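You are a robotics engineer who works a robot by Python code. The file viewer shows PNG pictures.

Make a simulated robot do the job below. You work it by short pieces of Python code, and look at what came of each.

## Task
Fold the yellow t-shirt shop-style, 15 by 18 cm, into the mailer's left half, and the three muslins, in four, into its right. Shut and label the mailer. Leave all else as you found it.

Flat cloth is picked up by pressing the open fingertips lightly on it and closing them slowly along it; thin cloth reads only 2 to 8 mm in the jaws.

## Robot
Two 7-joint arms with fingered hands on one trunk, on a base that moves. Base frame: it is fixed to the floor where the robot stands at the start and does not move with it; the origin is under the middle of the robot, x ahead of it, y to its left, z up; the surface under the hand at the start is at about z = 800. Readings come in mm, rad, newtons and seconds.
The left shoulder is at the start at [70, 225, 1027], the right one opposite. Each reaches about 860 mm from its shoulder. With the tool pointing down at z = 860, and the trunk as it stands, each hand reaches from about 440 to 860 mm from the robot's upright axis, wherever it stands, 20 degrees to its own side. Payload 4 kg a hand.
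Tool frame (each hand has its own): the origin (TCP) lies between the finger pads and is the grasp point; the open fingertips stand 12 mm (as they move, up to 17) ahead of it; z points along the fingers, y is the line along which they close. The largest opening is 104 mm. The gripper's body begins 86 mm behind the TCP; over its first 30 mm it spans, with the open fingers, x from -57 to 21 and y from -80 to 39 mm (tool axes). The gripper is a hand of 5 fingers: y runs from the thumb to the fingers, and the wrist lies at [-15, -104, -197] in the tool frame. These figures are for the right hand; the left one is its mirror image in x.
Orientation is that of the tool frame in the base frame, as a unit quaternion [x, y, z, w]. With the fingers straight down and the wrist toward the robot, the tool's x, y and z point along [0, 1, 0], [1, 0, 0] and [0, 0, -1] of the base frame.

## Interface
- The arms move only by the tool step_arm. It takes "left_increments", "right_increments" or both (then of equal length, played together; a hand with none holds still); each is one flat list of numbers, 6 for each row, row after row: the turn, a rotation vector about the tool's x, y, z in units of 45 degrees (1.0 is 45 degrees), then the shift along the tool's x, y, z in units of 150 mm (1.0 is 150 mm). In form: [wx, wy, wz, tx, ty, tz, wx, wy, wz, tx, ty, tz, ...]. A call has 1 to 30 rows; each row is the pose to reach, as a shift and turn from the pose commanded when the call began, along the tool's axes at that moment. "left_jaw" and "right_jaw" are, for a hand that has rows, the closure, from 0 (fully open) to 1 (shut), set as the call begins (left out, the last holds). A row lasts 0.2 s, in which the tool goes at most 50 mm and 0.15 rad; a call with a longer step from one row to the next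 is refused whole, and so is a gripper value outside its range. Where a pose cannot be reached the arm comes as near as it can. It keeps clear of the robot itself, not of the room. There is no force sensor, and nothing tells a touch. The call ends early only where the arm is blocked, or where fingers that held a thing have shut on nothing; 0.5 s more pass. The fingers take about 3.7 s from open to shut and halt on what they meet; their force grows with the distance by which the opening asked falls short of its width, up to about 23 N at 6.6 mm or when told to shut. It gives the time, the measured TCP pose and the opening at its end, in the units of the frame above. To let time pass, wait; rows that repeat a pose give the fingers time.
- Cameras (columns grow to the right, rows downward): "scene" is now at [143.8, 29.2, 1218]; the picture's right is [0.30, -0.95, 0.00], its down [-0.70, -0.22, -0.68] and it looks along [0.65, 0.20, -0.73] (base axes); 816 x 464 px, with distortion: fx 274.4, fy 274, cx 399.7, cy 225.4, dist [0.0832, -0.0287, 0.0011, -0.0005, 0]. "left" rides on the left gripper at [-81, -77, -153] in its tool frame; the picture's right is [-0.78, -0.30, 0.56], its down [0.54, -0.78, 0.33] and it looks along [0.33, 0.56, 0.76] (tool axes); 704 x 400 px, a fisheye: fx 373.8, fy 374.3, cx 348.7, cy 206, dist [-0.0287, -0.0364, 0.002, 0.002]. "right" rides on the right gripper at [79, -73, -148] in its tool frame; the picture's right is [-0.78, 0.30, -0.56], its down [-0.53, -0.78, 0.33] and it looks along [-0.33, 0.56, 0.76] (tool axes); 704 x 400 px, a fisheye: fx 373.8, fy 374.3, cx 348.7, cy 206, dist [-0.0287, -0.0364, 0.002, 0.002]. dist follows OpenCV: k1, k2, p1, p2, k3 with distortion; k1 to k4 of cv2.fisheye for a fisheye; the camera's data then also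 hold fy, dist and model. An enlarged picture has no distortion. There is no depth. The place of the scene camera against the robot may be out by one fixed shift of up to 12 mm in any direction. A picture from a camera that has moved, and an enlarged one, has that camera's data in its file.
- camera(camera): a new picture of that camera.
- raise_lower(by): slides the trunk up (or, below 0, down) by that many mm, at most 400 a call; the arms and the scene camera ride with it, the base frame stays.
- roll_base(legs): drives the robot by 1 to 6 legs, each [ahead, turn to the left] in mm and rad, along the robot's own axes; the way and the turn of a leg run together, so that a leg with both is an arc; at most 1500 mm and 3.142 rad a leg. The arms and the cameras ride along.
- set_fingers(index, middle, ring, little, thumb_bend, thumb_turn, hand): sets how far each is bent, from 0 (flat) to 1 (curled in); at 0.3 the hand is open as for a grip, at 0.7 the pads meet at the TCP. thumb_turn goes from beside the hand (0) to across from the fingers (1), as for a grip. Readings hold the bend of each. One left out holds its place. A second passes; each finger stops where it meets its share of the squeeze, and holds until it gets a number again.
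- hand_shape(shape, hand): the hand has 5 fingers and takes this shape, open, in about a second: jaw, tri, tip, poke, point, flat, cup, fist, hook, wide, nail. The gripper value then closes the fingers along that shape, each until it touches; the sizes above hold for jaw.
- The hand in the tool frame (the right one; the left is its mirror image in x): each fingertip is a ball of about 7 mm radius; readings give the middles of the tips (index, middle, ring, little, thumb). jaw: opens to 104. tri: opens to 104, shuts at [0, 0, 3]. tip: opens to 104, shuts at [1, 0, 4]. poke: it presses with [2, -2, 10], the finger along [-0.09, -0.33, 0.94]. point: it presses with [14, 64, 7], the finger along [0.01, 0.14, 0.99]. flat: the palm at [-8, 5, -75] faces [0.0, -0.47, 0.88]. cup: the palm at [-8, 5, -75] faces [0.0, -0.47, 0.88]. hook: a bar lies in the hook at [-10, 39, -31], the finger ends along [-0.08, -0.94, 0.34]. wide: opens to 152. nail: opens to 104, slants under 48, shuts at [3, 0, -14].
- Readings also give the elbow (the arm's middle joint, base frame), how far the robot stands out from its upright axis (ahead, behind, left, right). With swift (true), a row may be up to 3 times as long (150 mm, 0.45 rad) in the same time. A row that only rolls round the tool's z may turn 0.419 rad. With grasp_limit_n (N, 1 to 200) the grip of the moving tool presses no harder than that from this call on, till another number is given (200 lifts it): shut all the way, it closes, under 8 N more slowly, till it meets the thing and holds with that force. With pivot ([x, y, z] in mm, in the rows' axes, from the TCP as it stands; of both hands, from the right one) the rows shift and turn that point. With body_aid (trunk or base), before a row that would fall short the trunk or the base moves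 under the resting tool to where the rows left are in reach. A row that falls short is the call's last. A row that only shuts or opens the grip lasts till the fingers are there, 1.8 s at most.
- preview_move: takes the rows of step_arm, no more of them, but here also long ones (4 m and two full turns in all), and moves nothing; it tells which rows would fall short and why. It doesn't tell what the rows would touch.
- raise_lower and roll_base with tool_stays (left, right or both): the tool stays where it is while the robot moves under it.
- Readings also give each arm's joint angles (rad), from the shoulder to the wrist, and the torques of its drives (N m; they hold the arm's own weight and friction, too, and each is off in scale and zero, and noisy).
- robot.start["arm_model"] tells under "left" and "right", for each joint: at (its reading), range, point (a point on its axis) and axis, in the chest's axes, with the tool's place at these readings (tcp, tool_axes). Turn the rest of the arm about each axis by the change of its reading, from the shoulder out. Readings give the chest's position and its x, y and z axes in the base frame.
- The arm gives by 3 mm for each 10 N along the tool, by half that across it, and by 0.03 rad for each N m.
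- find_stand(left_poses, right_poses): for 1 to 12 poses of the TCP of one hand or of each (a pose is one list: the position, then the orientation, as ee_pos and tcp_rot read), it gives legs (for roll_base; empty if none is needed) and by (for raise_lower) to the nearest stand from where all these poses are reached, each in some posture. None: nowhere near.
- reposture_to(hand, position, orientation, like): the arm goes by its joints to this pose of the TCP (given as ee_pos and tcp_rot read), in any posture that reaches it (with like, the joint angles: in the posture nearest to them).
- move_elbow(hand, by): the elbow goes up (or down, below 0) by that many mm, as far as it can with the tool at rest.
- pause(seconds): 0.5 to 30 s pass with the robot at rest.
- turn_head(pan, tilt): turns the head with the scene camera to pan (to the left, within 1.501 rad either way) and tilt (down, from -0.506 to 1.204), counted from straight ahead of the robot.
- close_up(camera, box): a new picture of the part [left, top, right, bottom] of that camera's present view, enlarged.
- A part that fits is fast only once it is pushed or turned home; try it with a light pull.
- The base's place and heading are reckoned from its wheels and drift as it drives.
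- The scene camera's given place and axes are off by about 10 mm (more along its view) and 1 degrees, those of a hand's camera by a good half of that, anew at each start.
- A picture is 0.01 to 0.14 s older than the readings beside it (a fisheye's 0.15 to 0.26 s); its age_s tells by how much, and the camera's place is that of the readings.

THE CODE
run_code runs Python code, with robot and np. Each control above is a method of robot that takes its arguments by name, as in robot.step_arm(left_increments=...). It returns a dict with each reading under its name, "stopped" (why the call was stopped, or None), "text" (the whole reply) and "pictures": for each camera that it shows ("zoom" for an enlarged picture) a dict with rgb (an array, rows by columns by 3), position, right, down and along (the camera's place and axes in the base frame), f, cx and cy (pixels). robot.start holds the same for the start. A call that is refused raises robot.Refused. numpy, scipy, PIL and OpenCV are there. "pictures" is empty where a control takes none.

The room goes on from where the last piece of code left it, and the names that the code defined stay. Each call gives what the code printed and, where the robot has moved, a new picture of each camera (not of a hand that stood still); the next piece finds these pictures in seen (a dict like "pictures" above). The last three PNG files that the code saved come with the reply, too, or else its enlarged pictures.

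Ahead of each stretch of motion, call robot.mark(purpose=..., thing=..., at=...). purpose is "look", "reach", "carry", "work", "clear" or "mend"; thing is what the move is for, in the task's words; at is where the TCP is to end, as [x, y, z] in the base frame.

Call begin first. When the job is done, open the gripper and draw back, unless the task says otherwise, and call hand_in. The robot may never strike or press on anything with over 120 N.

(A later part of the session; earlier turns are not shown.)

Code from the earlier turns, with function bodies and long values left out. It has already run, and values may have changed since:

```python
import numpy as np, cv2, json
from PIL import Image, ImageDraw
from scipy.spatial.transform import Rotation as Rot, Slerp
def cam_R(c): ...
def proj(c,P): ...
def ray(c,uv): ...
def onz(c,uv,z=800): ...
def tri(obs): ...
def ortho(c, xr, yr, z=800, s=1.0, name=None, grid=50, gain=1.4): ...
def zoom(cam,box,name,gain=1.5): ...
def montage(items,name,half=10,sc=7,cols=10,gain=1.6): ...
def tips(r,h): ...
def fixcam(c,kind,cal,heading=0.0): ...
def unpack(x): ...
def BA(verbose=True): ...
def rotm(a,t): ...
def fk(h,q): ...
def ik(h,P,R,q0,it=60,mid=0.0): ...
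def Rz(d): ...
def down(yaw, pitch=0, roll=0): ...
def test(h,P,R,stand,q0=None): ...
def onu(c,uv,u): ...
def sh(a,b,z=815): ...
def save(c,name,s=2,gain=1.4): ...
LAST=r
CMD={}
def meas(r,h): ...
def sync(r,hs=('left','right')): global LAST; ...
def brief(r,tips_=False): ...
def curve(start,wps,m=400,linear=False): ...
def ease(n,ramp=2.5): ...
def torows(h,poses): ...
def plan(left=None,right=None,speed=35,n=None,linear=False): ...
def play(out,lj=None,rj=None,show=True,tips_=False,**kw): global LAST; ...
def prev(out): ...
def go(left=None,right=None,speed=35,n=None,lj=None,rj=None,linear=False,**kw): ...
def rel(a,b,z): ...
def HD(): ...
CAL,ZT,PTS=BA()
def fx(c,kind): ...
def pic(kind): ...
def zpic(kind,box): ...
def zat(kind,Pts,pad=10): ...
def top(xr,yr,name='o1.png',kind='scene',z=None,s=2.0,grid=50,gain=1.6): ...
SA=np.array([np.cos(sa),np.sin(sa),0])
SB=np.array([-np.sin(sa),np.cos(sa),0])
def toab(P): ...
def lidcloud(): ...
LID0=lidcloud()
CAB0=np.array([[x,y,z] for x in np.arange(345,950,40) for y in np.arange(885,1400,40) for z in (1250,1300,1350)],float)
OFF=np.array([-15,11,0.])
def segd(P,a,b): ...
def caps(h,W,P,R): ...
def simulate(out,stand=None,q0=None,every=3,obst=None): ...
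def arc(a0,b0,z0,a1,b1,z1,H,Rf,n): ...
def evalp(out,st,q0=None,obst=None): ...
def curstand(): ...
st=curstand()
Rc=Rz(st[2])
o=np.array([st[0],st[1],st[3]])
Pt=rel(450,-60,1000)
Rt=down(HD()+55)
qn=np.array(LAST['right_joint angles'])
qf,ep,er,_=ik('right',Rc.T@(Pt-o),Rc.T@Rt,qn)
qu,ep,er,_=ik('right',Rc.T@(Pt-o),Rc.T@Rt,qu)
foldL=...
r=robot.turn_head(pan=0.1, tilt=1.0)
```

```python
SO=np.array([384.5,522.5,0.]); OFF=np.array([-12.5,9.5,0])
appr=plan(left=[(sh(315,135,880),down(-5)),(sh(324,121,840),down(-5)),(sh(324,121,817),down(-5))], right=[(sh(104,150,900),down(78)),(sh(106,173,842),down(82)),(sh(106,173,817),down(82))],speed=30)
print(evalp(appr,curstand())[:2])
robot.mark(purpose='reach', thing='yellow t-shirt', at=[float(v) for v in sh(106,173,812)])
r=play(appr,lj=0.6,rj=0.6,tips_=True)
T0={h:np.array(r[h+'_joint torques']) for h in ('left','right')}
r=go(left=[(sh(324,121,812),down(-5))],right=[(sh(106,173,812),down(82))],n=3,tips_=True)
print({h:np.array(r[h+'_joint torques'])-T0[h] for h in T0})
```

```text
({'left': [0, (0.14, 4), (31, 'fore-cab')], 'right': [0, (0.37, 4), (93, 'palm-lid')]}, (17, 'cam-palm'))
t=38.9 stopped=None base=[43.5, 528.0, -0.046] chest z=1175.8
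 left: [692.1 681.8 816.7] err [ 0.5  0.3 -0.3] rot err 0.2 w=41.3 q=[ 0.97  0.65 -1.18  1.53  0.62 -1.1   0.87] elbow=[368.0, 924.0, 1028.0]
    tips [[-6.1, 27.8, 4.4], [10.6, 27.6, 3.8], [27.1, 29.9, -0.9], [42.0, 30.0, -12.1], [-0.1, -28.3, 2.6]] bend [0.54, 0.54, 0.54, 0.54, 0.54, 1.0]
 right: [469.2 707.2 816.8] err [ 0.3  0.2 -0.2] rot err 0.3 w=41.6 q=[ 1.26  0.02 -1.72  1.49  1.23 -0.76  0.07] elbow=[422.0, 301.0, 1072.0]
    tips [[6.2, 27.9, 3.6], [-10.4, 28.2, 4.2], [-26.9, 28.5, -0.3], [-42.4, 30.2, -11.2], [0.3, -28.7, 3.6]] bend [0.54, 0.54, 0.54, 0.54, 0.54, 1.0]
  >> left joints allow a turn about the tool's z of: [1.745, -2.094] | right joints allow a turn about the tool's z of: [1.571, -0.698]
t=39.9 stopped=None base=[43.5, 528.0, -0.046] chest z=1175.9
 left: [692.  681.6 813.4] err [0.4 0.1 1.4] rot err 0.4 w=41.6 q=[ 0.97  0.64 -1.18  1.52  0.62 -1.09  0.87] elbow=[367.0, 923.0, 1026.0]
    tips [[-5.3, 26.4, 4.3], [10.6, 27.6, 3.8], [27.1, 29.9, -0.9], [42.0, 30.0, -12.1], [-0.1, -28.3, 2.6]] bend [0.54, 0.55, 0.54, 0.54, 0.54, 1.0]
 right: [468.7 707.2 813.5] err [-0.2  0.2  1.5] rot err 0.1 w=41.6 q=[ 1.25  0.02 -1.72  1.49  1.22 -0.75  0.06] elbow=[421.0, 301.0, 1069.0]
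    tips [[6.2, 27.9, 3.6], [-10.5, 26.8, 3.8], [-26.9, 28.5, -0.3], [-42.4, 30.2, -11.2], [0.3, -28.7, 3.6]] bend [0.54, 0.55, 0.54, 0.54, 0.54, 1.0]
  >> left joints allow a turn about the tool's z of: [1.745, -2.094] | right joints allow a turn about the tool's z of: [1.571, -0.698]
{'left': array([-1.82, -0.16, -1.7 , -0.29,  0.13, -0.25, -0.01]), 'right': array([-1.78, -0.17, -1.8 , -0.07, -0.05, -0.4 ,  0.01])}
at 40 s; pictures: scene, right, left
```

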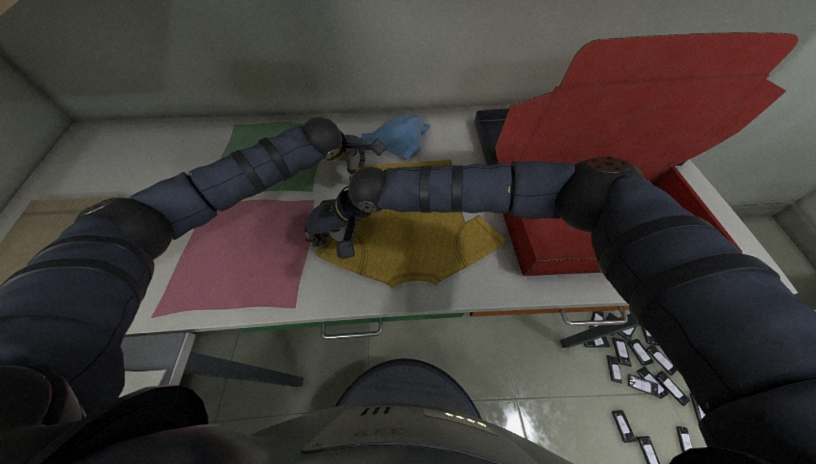

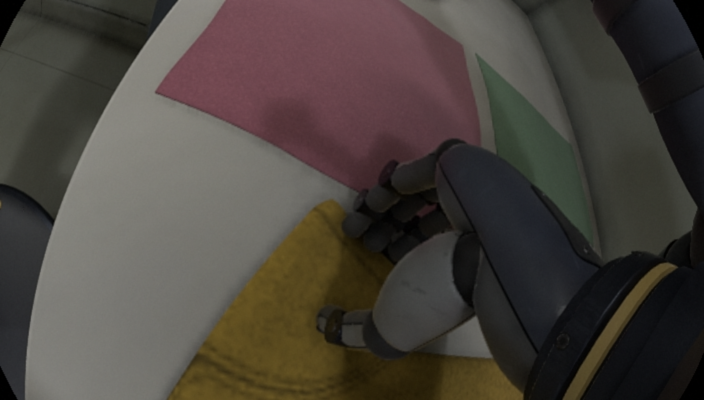

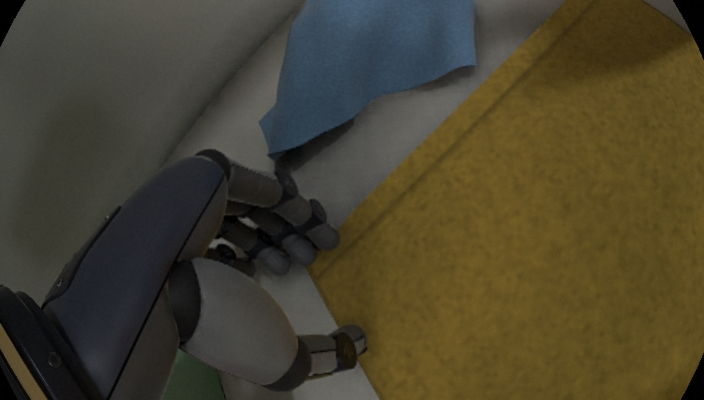

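```python
def pinch(hs,shift=19,n=7,extra=3,dz=0,**kw):
    out={}
    for h in hs:
        P,R=CMD[h]; d=R[:,1].copy(); d[2]=0; d/=np.linalg.norm(d); s=shift[h] if isinstance(shift,dict) else shift
        out[h]=[(P-d*s*min(1,(i+1)/n)+[0,0,dz*min(1,(i+1)/n)],R) for i in range(n+extra)]
    return play(out,lj=1 if 'left' in hs else None,rj=1 if 'right' in hs else None,tips_=True,**kw)
robot.mark(purpose='work', thing='yellow t-shirt', at=[float(v) for v in sh(105,-2,828)])
r=pinch(('left','right'))
def hz(h,name,size=70,gain=2.2):
    P,R=meas(LAST,h); c=pic(h); uv=proj(c,P+R[:,2]*5)
    z=zpic(h,[uv[0]-size*1.5,max(0,uv[1]-size),uv[0]+size*1.5,min(400,uv[1]+size)]); save(z,name,1,gain); return z
hz('left','z1.png'); hz('right','z2.png');
```

```text
t=42.4 stopped=None base=[43.5, 528.0, -0.046] chest z=1175.8
 left: [673.  683.4 814.7] err [0.3 0.2 2.7] rot err 0.4 w=0.0 q=[ 0.94  0.68 -1.18  1.61  0.6  -1.12  0.91] elbow=[358.0, 934.0, 1024.0]
    tips [[-6.9, 3.9, 4.9], [10.5, 3.6, 3.7], [27.1, -0.4, 1.3], [43.1, 1.9, -11.5], [-0.4, -7.4, 3.8]] bend [0.67, 0.7, 0.72, 0.72, 0.7, 1.0]
 right: [465.9 688.8 814.3] err [-0.4  0.6  2.3] rot err 0.0 w=0.0 q=[ 1.25  0.08 -1.72  1.55  1.21 -0.76  0.07] elbow=[421.0, 282.0, 1070.0]
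    tips [[6.8, 4.7, 5.1], [-11.2, 4.1, 4.3], [-27.4, 0.1, 0.3], [-43.6, 1.9, -12.1], [0.0, -8.9, 3.5]] bend [0.69, 0.71, 0.72, 0.72, 0.7, 1.0]
  >> left joints allow a turn about the tool's z of: [2.094, -2.269] | right joints allow a turn about the tool's z of: [1.745, -0.873]
at 43 s; pictures: scene, right, left, z1.png, z2.png
```

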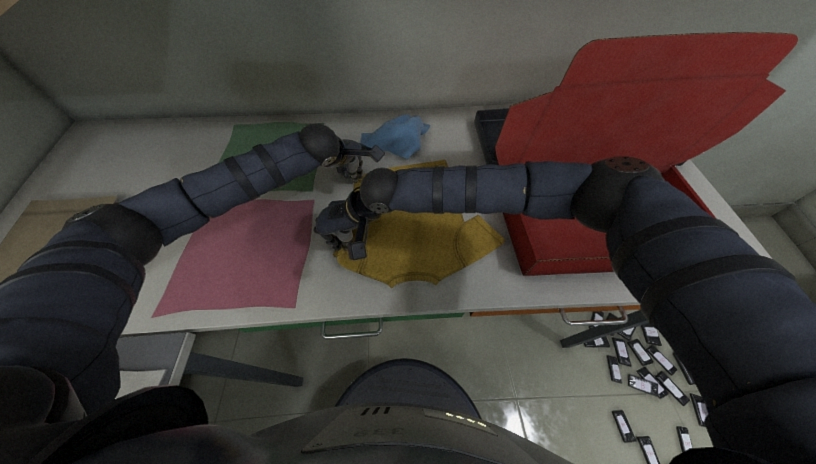

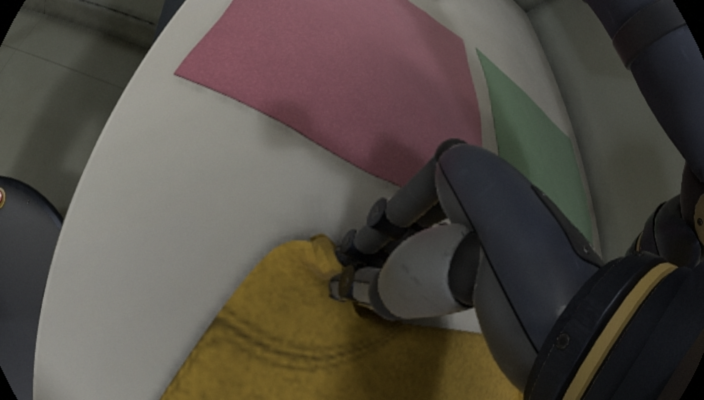

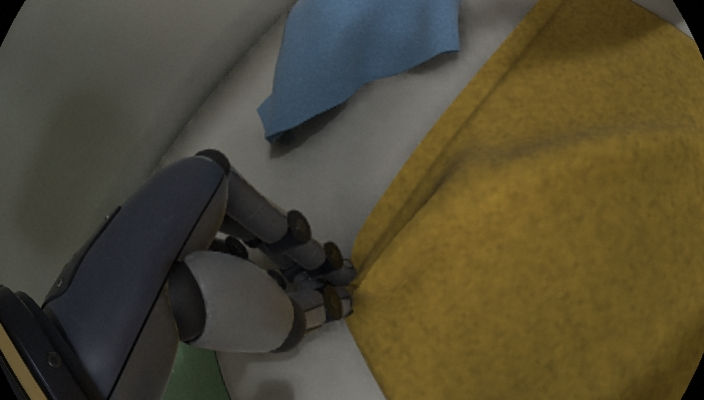

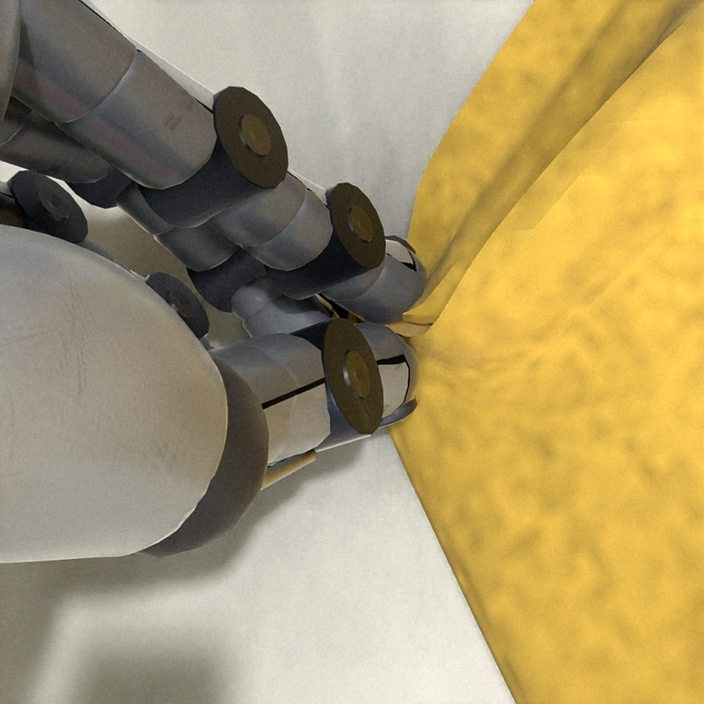

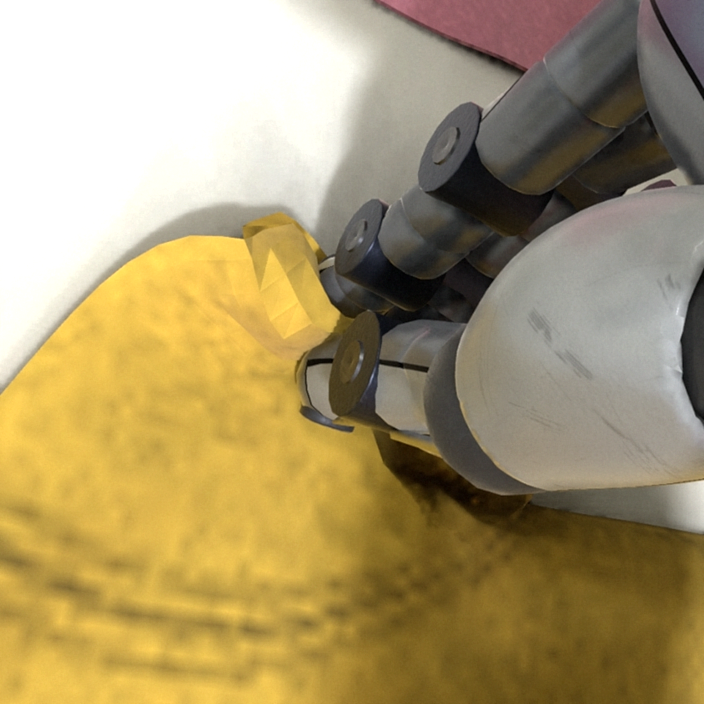

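```python
print(toab(CMD['left'][0]),toab(CMD['right'][0]))
def arcf(P0,P1,H,Rf):
    P0=np.array(P0,float); P1=np.array(P1,float)
    def f(t):
        ph=np.pi*t; w=(1-np.cos(ph))/2
        return (P0+(P1-P0)*w+[0,0,H*np.sin(ph)],Rf(t))
    return f
def seg(f,t0,t1,n): return [f(t0+(t1-t0)*t) for t in ease(n)]
fL=arcf(CMD['left'][0],sh(305,30,826),38,lambda t:down(-5-3*t,-12*t,35*t))
fR=arcf(CMD['right'][0],sh(103,-2,828),62,lambda t:down(82-4*t,10*t,0))
r=play({'left':seg(fL,0,.45,10),'right':seg(fR,0,.45,10)},tips_=True)
```

```text
[305.408 124.918] [101.114 154.639]
t=45.2 stopped=None base=[43.5, 528.0, -0.046] chest z=1175.5
 left: [678.  643.8 855.1] err [ 0.7  0.4 -0.3] rot err 0.2 w=0.0 q=[ 1.13  0.47 -1.29  1.51  0.59 -1.46  0.83] elbow=[411.0, 870.0, 1051.0]
    tips [[-6.9, 3.9, 4.9], [10.7, 3.9, 4.3], [27.1, -0.4, 1.3], [43.1, 1.9, -11.5], [1.1, -6.4, 3.1]] bend [0.67, 0.71, 0.72, 0.72, 0.7, 1.0]
 right: [474.9 622.3 879.9] err [-0.1 -0.4 -0.1] rot err 0.4 w=0.0 q=[ 1.35  0.33 -1.65  1.81  1.28 -0.76  0.07] elbow=[414.0, 199.0, 1103.0]
    tips [[4.8, 4.4, 5.2], [-9.2, 3.3, 5.2], [-27.4, 0.1, 0.3], [-43.6, 1.9, -12.1], [-0.7, -7.4, 3.1]] bend [0.67, 0.7, 0.72, 0.72, 0.7, 1.0]
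  >> left joints allow a turn about the tool's z of: [1.92, -1.745] | right joints allow a turn about the tool's z of: [2.793, -0.873]
at 45 s; pictures: scene, right, left
```

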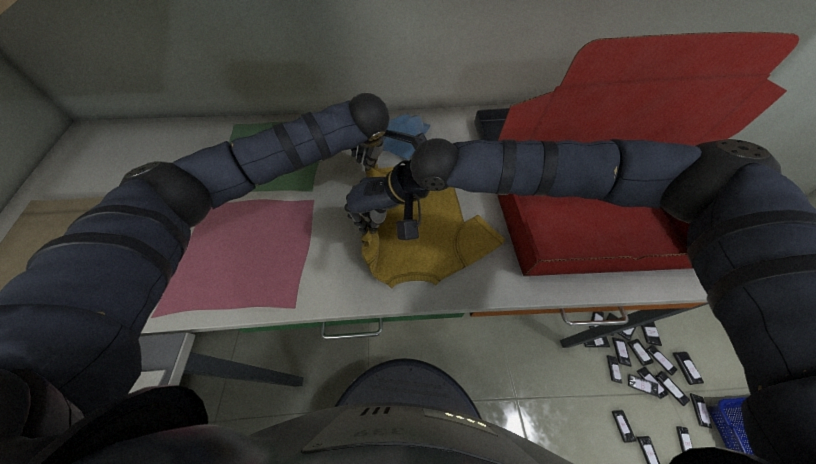

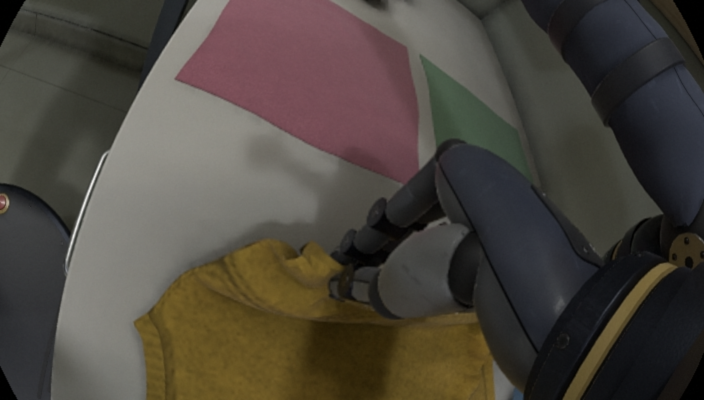

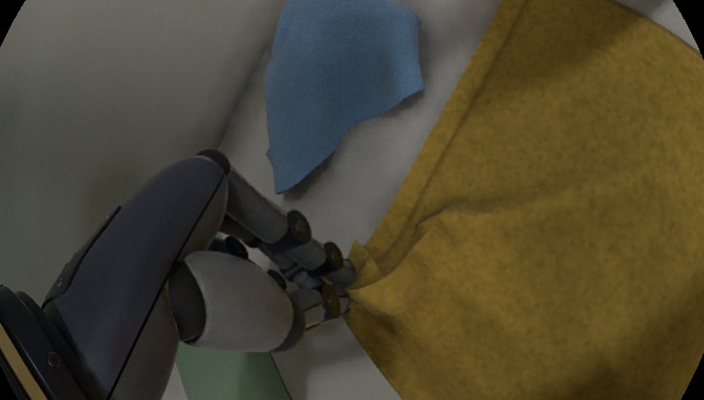

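```python
r=play({'left':seg(fL,.45,1,12),'right':seg(fR,.45,1,12)})
c=top((330,800),(370,760))
hz('left','z1.png',110); hz('right','z2.png',110);
```

```text
t=48.2 stopped=None base=[43.5, 528.0, -0.046] chest z=1177.1
 left: [683.9 589.  825.9] err [ 0.2  0.1 -0.1] rot err 0.2 w=0.0 q=[ 1.18  0.12 -1.45  1.13  0.5  -1.58  0.69] elbow=[435.0, 756.0, 1054.0]
 right: [487.2 532.6 828.1] err [ 0.2 -0.3  0.1] rot err 0.1 w=0.0 q=[ 1.21  0.62 -1.68  1.86  1.34 -0.55 -0.2 ] elbow=[362.0, 114.0, 1076.0]
  >> left joints allow a turn about the tool's z of: [1.396, -1.047] | right joints allow a turn about the tool's z of: [1.92, -0.873]
at 48 s; pictures: scene, right, left, o1.png, z1.png, z2.png
```

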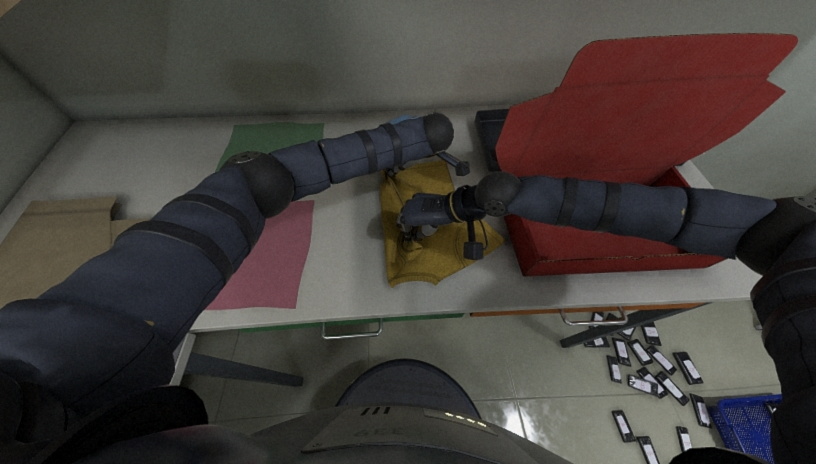

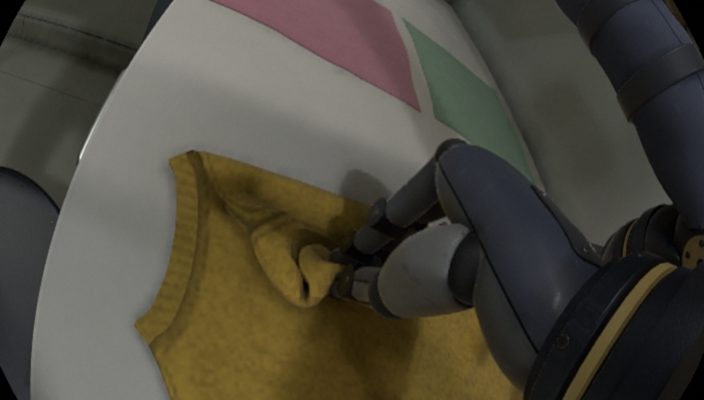

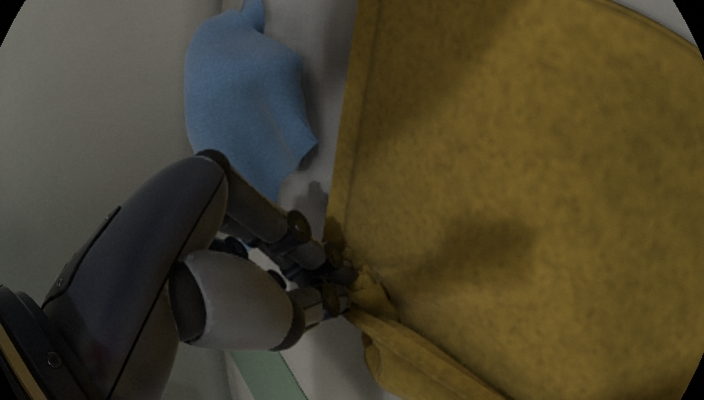

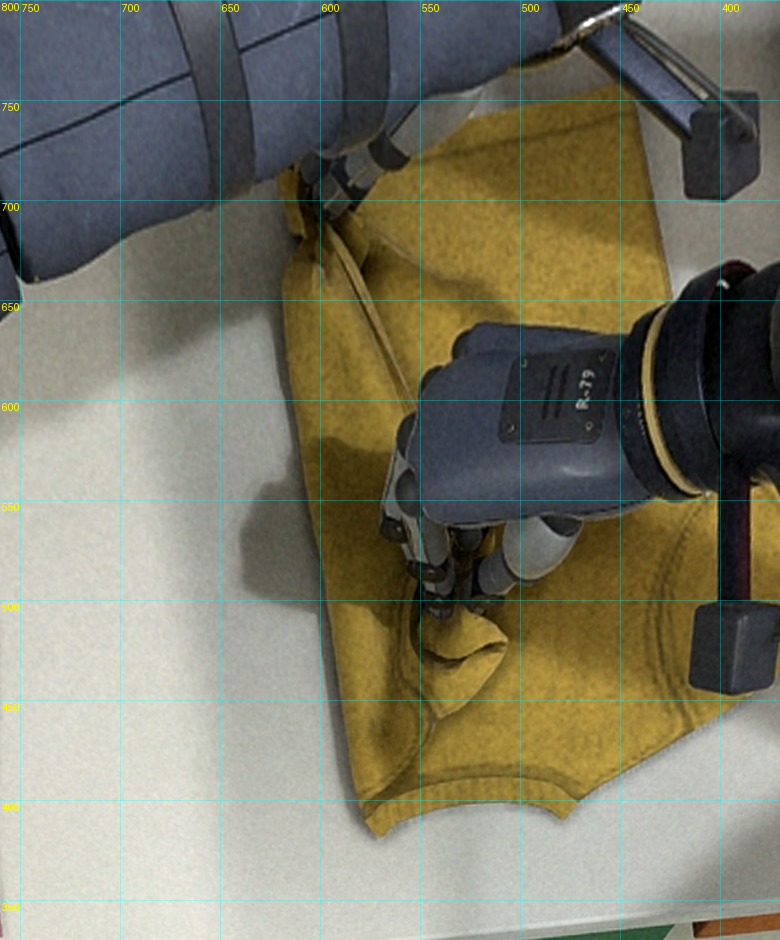

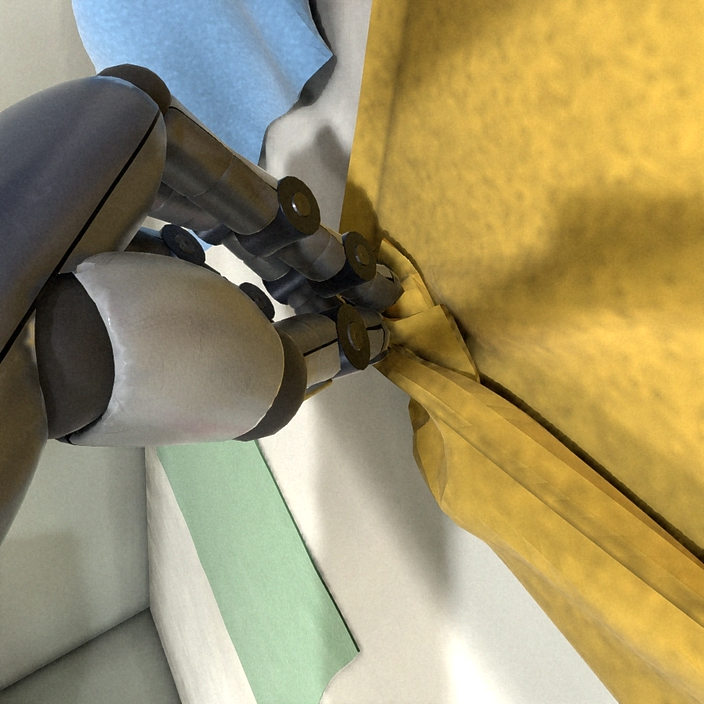

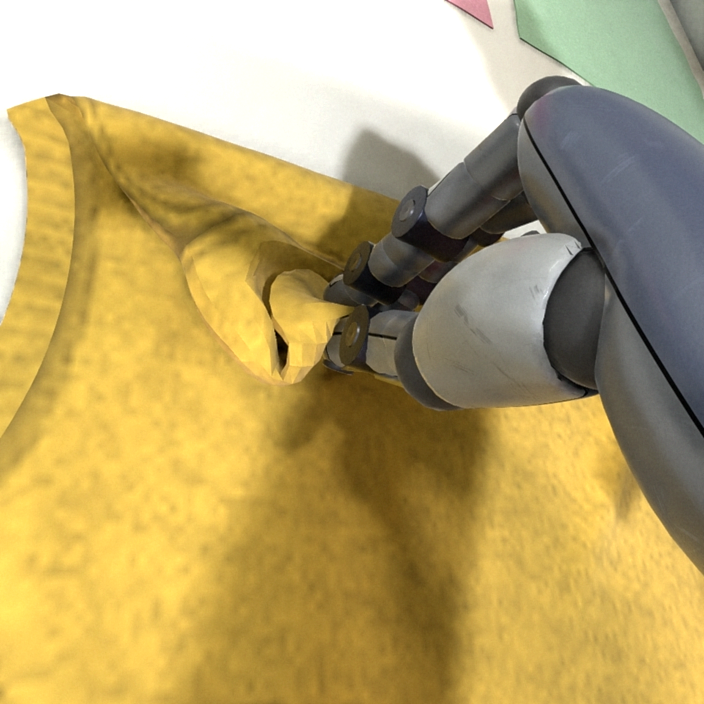

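```python
robot.mark(purpose='mend', thing='yellow t-shirt', at=[float(v) for v in sh(103,22,824)])
RL=lambda t:down(-5-3*t,-12*t,38*t); RR=lambda t:down(82-4*t,10*t,0)
r=go(left=[(sh(305,60,846),RL(.7)),(sh(305,95,840),RL(.4)),(sh(305,116,826),RL(.2))],
     right=[(sh(103,45,870),RR(.7)),(sh(102,95,868),RR(.4)),(sh(101,135,838),RR(.2))],n=13)
c=top((330,800),(370,760))
```

```text
t=51.3 stopped=None base=[43.5, 528.0, -0.046] chest z=1176.0
 left: [673.7 674.8 826.1] err [0.3 0.5 0.1] rot err 0.2 w=0.0 q=[ 1.02  0.61 -1.24  1.58  0.58 -1.27  0.88] elbow=[380.0, 913.0, 1035.0]
 right: [468.7 668.8 838.2] err [0.1 0.1 0.2] rot err 0.3 w=0.0 q=[ 1.28  0.16 -1.69  1.66  1.2  -0.76  0.11] elbow=[421.0, 253.0, 1080.0]
  >> left joints allow a turn about the tool's z of: [2.094, -2.094] | right joints allow a turn about the tool's z of: [2.094, -0.873]
at 51 s; pictures: scene, right, left, o1.png
```

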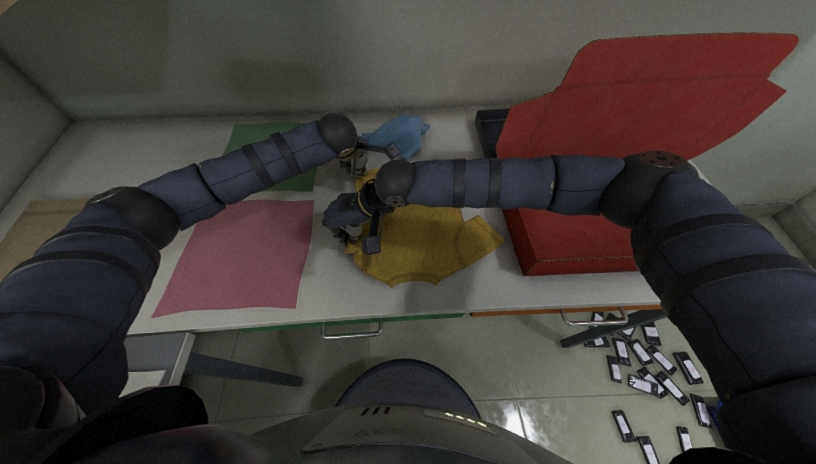

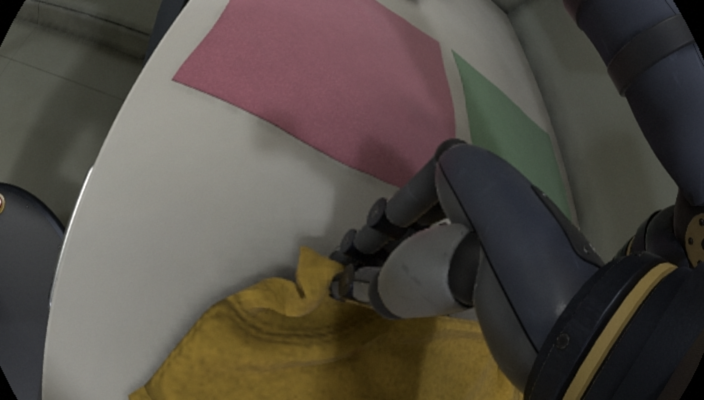

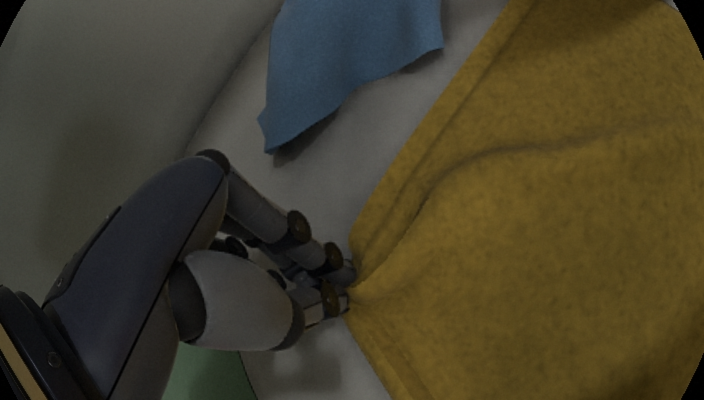

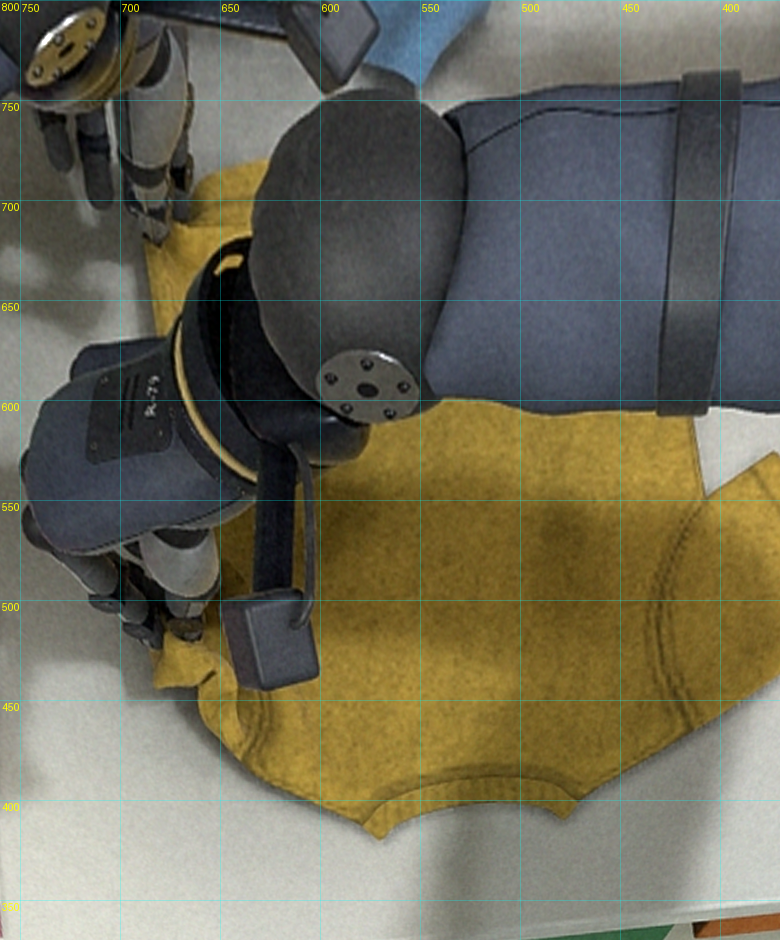

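```python
robot.mark(purpose='work', thing='yellow t-shirt', at=[float(v) for v in sh(103,27,825)])
r=go(left=[(sh(305,90,838),RL(.5)),(sh(305,65,833),RL(.8)),(sh(305,50,822),RL(1))],
     right=[(sh(102,95,860),RR(.45)),(sh(103,52,850),RR(.8)),(sh(103,27,825),RR(1))],n=13)
def topab(ar,br,name='o1.png',kind='scene',z=None,s=2.2,grid=25,gain=1.7,c=None):
    z=ZT+4 if z is None else z
    if c is None: c=zat(kind,[sh(a,b,z) for a in ar for b in br])
    A,B=np.meshgrid(np.arange(ar[1],ar[0],-1/s),np.arange(br[1],br[0],-1/s),indexing='ij')
    P=SO+A[...,None]*SA+B[...,None]*SB+[0,0,z]; uv=proj(c,P).astype(np.float32)
    im=cv2.remap(np.ascontiguousarray(c['rgb']),uv[...,0],uv[...,1],cv2.INTER_CUBIC)
    I=Image.fromarray(np.clip(im*float(gain),0,255).astype(np.uint8)); D=ImageDraw.Draw(I,'RGBA')
    for a in range(int(np.ceil(ar[0]/grid)*grid),int(ar[1])+1,grid):
        y=(ar[1]-a)*s; D.line([(0,y),(I.width,y)],fill=(0,255,255,80 if a%50==0 else 30)); D.text((2,y+1),str(a),fill=(0,0,255,255))
    for b in range(int(np.ceil(br[0]/grid)*grid),int(br[1])+1,grid):
        x=(br[1]-b)*s; D.line([(x,0),(x,I.height)],fill=(0,255,255,80 if b%50==0 else 30)); D.text((x+2,2),str(b),fill=(0,0,255,255))
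    I.save(name); return c
topab((-25,400),(-230,160)); hz('left','z1.png',110);
```

```text
t=54.4 stopped=None base=[43.5, 528.0, -0.046] chest z=1176.0
 left: [680.9 608.9 822.2] err [-0.4  0.1  0.2] rot err 0.2 w=0.0 q=[ 1.18  0.16 -1.49  1.18  0.48 -1.6   0.68] elbow=[434.0, 769.0, 1052.0]
 right: [483.1 560.9 825.2] err [-0.4 -0.8  0.2] rot err 0.2 w=0.0 q=[ 1.21  0.54 -1.69  1.84  1.26 -0.56 -0.09] elbow=[375.0, 137.0, 1071.0]
  >> left joints allow a turn about the tool's z of: [1.396, -1.047] | right joints allow a turn about the tool's z of: [1.92, -0.698]
at 54 s; pictures: scene, right, left, o1.png, z1.png
```

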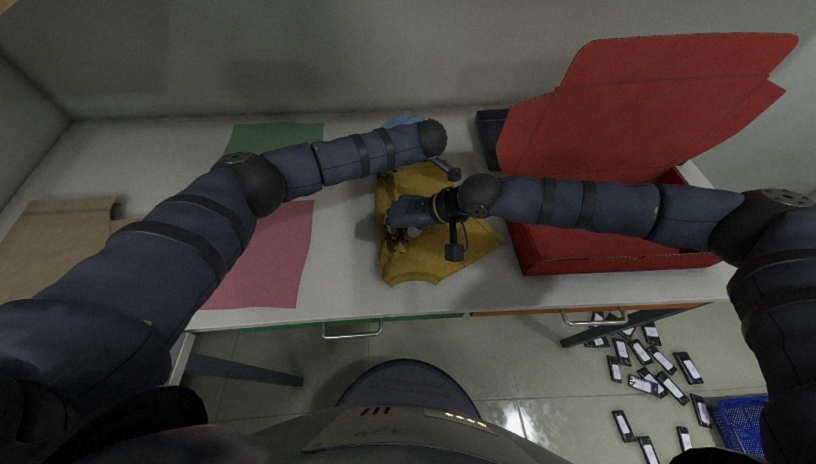

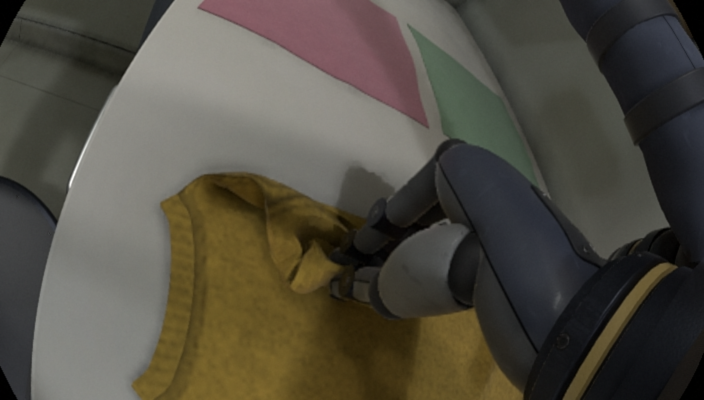

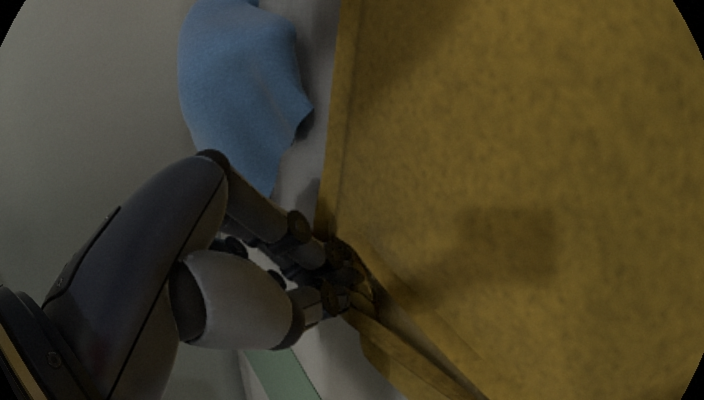

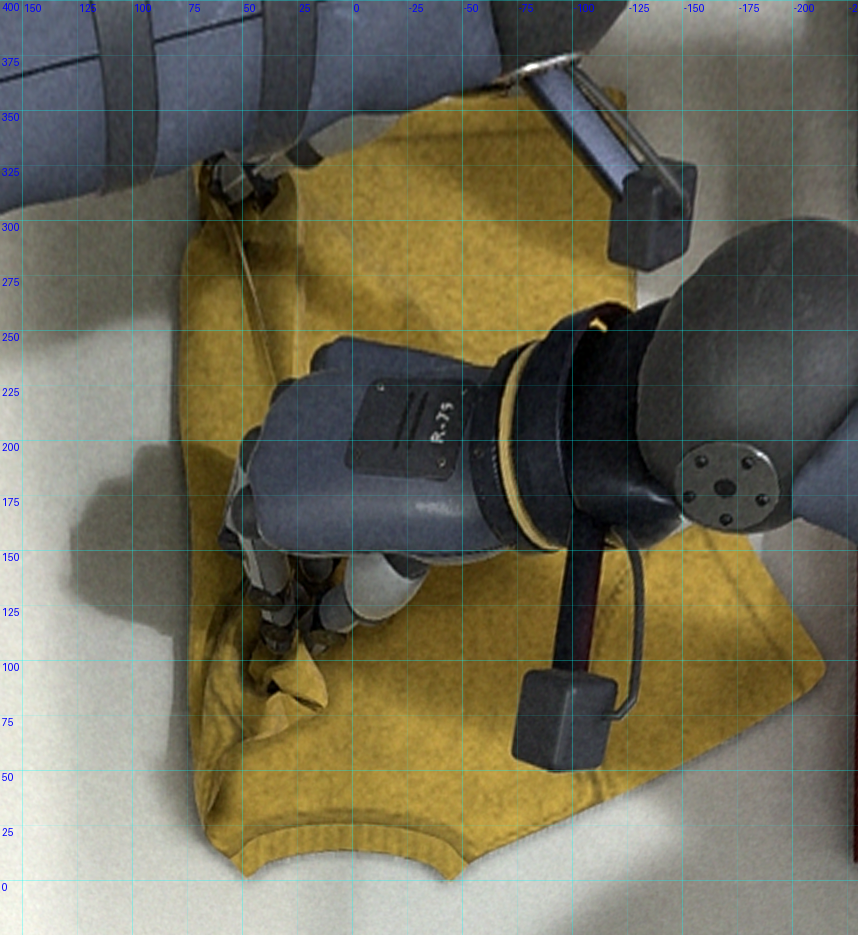

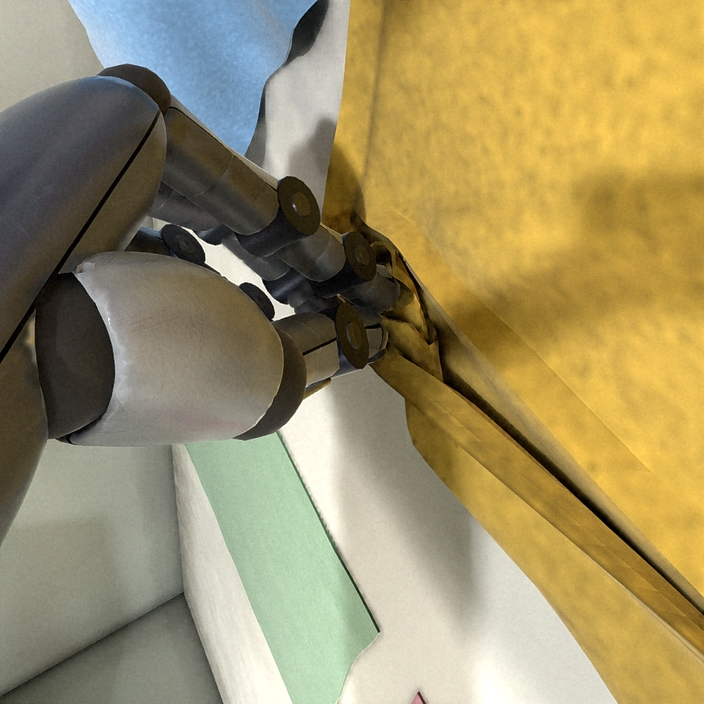

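```python
robot.mark(purpose='clear', thing='yellow t-shirt', at=[float(v) for v in sh(110,-90,900)])
r=go(left=[(sh(326,40,823),down(-4,-4,34))], right=[(sh(106,-20,829),down(80,-12,0))],n=9,lj=0.6,rj=0.6,show=False)
r=go(left=[(sh(330,34,860),down(-4,-4,25)),(sh(345,10,910),down(-4,0,0))], right=[(sh(106,-35,865),down(75,-8,0)),(sh(90,-130,915),down(40,0,0))],speed=30)
topab((-25,400),(-230,160));
```

```text
t=59.2 stopped=None base=[43.5, 528.0, -0.046] chest z=1175.8
 left: [726.6 574.4 910.3] err [0.8 0.5 0.3] rot err 0.3 w=41.6 q=[ 1.17  0.35 -1.14  1.36  0.64 -1.33  0.89] elbow=[427.0, 833.0, 1059.0]
 right: [489.8 404.3 915.3] err [0.3 0.  0.3] rot err 0.2 w=40.6 q=[ 1.41  0.93 -1.62  2.23  0.99 -0.97  0.7 ] elbow=[306.0, 38.0, 1141.0]
  >> left joints allow a turn about the tool's z of: [1.571, -1.396] | right joints allow a turn about the tool's z of: [2.094, -3.665]
at 59 s; pictures: scene, right, left, o1.png
```

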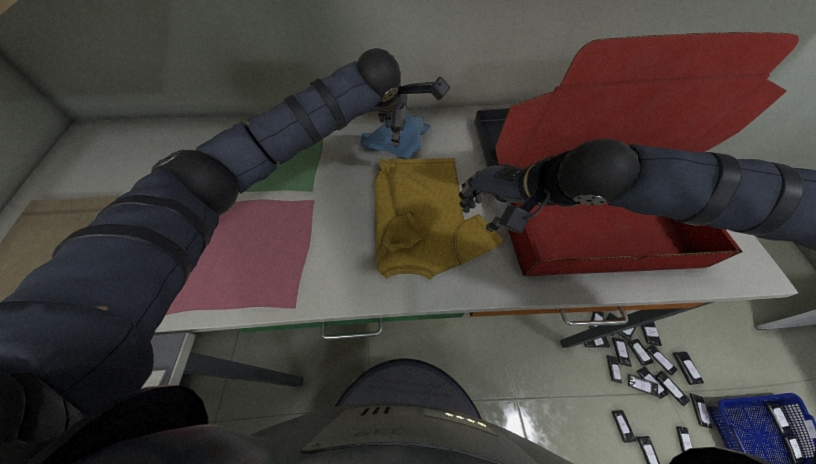

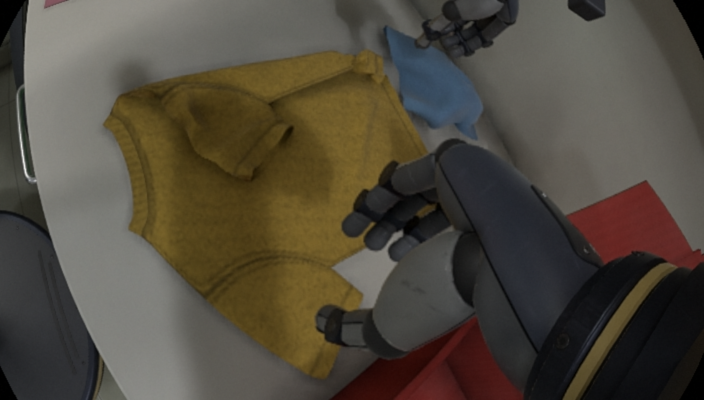

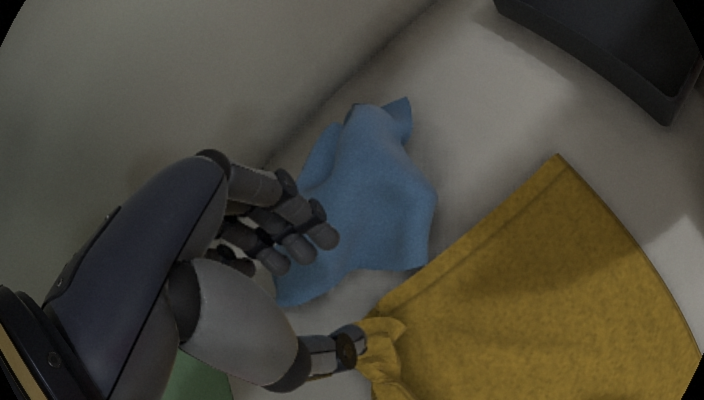

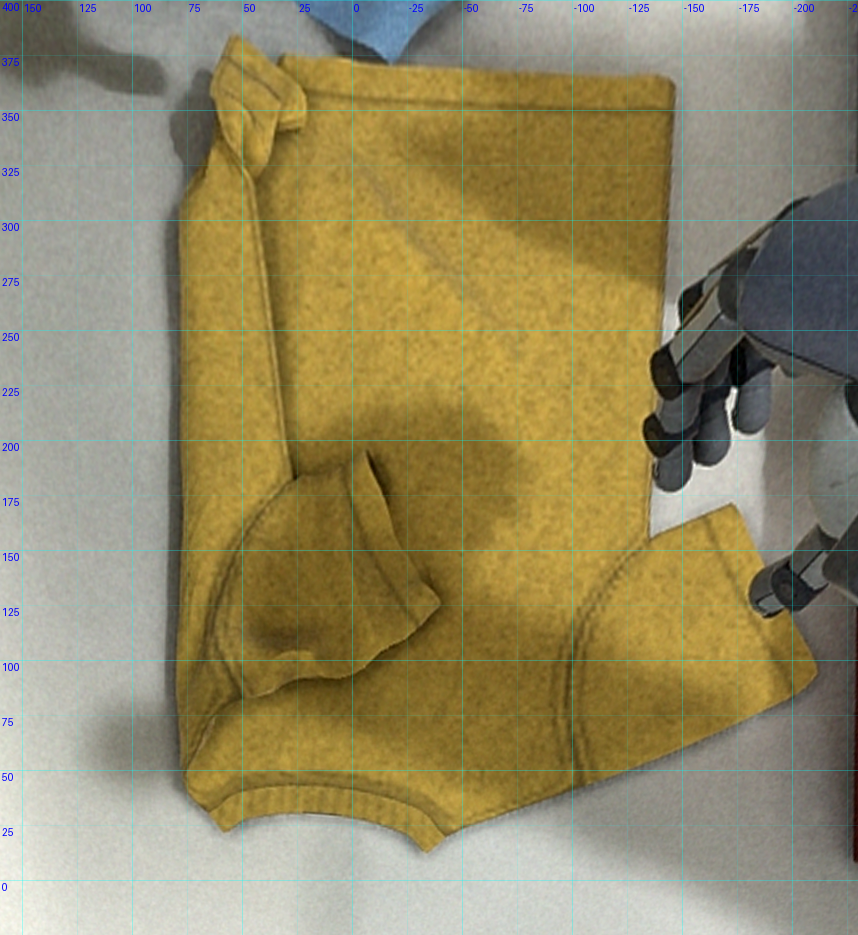

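```python
def zoomat(kind,P,rad,name,gain=1.8):
    P=np.array(P,float); c=zat(kind,[P+d*rad for d in np.r_[np.eye(3),-np.eye(3)]],pad=2); save(c,name,1,gain); return c
za=zoomat('scene',sh(335,45,815),70,'z1.png'); zb=zoomat('right',sh(335,45,815),70,'z2.png',2.2); zc=zoomat('left',sh(335,45,815),50,'z3.png',2.2)
```

```text
at 59 s; pictures: z1.png, z2.png, z3.png
```

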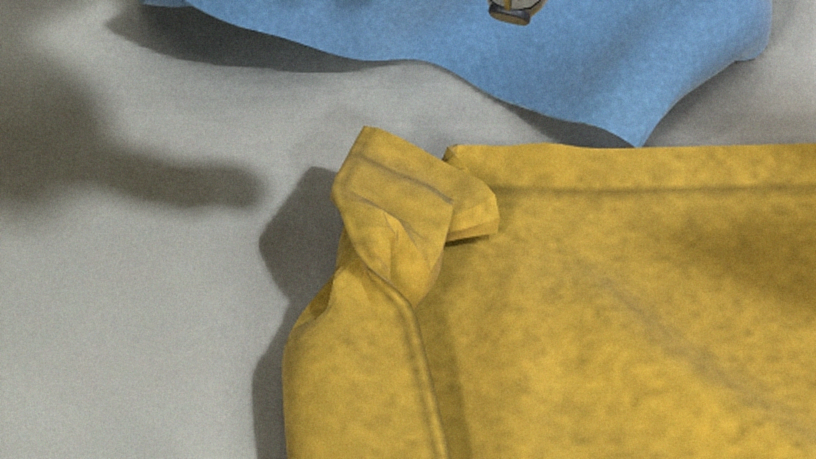

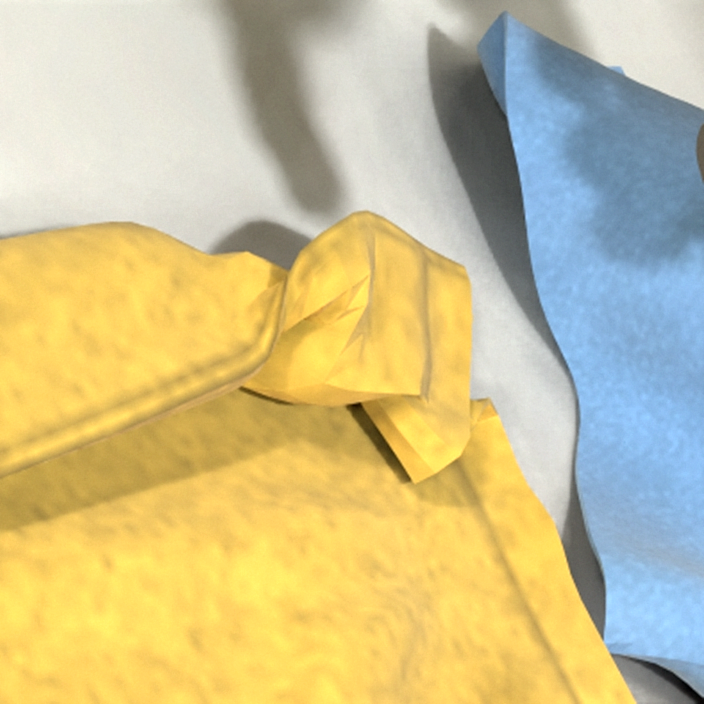

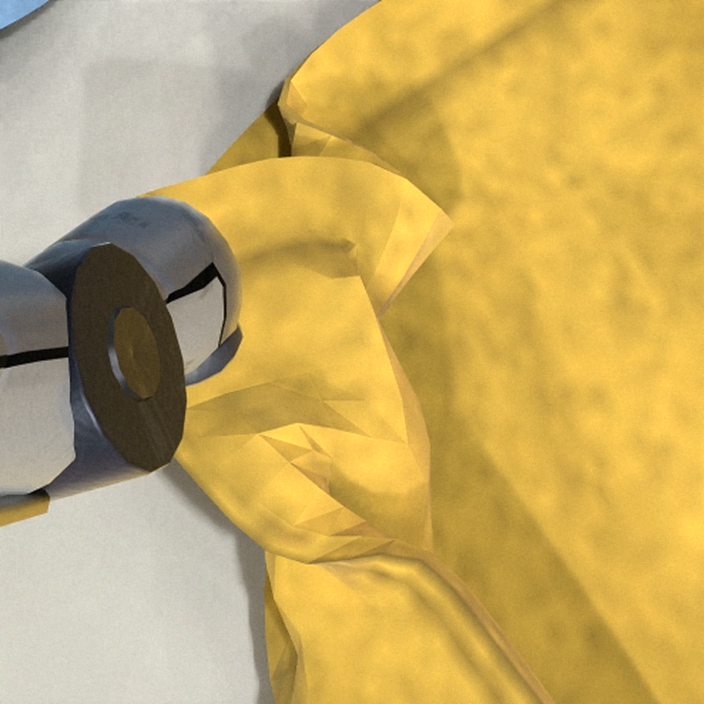

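```python
for nm,ob in [('tip',[(za,(365,127)),(zb,(467,266))]),('z bend',[(za,(497,232)),(zb,(412,483)),(zc,(452,221))]),('base',[(za,(452,145)),(zb,(492,399)),(zc,(288,78))]),('edge top',[(za,(333,190)),(zb,(362,211))]),('edge low',[(za,(413,303)),(zb,(268,355)),(zc,(400,548))])]:
    X,e=tri(ob); print(nm,toab(X).round(1),X[2].round(1),np.round(e,1))
c=pic('scene'); print('wall',toab(onz(c,[[523,275]],ZT)),toab(onz(c,[[526,262],[499,194]],873)))
for yr in (-50,-65,-80):
  foldR={'left':arc(340,-122,813,343,-50,822,18,lambda t:down(-85,0,0),6),'right':arc(108,-168,813,115,5,826,50,lambda t:down(yr,0,0),6)}
  print(yr,evalp(foldR,curstand()))
foldR={'left':arc(340,-122,813,343,-50,822,18,lambda t:down(-85,0,0),6),'right':arc(108,-168,813,115,5,826,50,lambda t:down(95,0,0),6)}
print(95,evalp(foldR,curstand()))
```

```text
tip [361.7  53.9] 824.5 [0.3 0.3]
z bend [337.   22.1] 808.2 [1.  1.  0.3]
base [366.2  32. ] 811.8 [0.7 1.8 1.2]
edge top [332.2  62.7] 831.5 [0.8 0.8]
edge low [305.9  45.8] 818.5 [1.7 1.  1.6]
wall [[  11.829 -230.673]] [[   9.586 -209.038]
 [ 174.304 -202.237]]
-50 ({'left': [31, (0.02, 4), (114, 'palm-lid')], 'right': [0, (0.08, 6), (2, 'palm-lid')]}, (-8, 'upper-wrist'), {'left': array([ 1.261, -0.076, -0.969,  0.215,  1.544, -1.194, -1.364]), 'right': array([ 1.454, -0.047, -1.932,  1.643,  1.078, -1.779,  2.589])})
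-65 ({'left': [31, (0.02, 4), (114, 'palm-lid')], 'right': [0, (0.07, 6), (4, 'palm-lid')]}, (-25, 'upper-wrist'), {'left': array([ 1.261, -0.076, -0.969,  0.215,  1.544, -1.194, -1.364]), 'right': array([ 1.498, -0.119, -1.974,  1.52 ,  1.279, -1.777,  2.778])})
-80 ({'left': [31, (0.02, 4), (114, 'palm-lid')], 'right': [0, (0.06, 7), (7, 'palm-lid')]}, (-37, 'fore-wrist'), {'left': array([ 1.261, -0.076, -0.969,  0.215,  1.544, -1.194, -1.364]), 'right': array([ 1.526, -0.173, -2.011,  1.394,  1.469, -1.77 ,  2.938])})
95 ({'left': [31, (0.02, 4), (114, 'palm-lid')], 'right': [0, (0.75, 4), (22, 'palm-lid')]}, (78, 'cam-palm'), {'left': array([ 1.261, -0.076, -0.969,  0.215,  1.544, -1.194, -1.364]), 'right': array([ 1.287,  0.449, -1.669,  1.658,  1.662, -0.817, -0.631])})
at 59 s; pictures: none, as the robot has not moved
```

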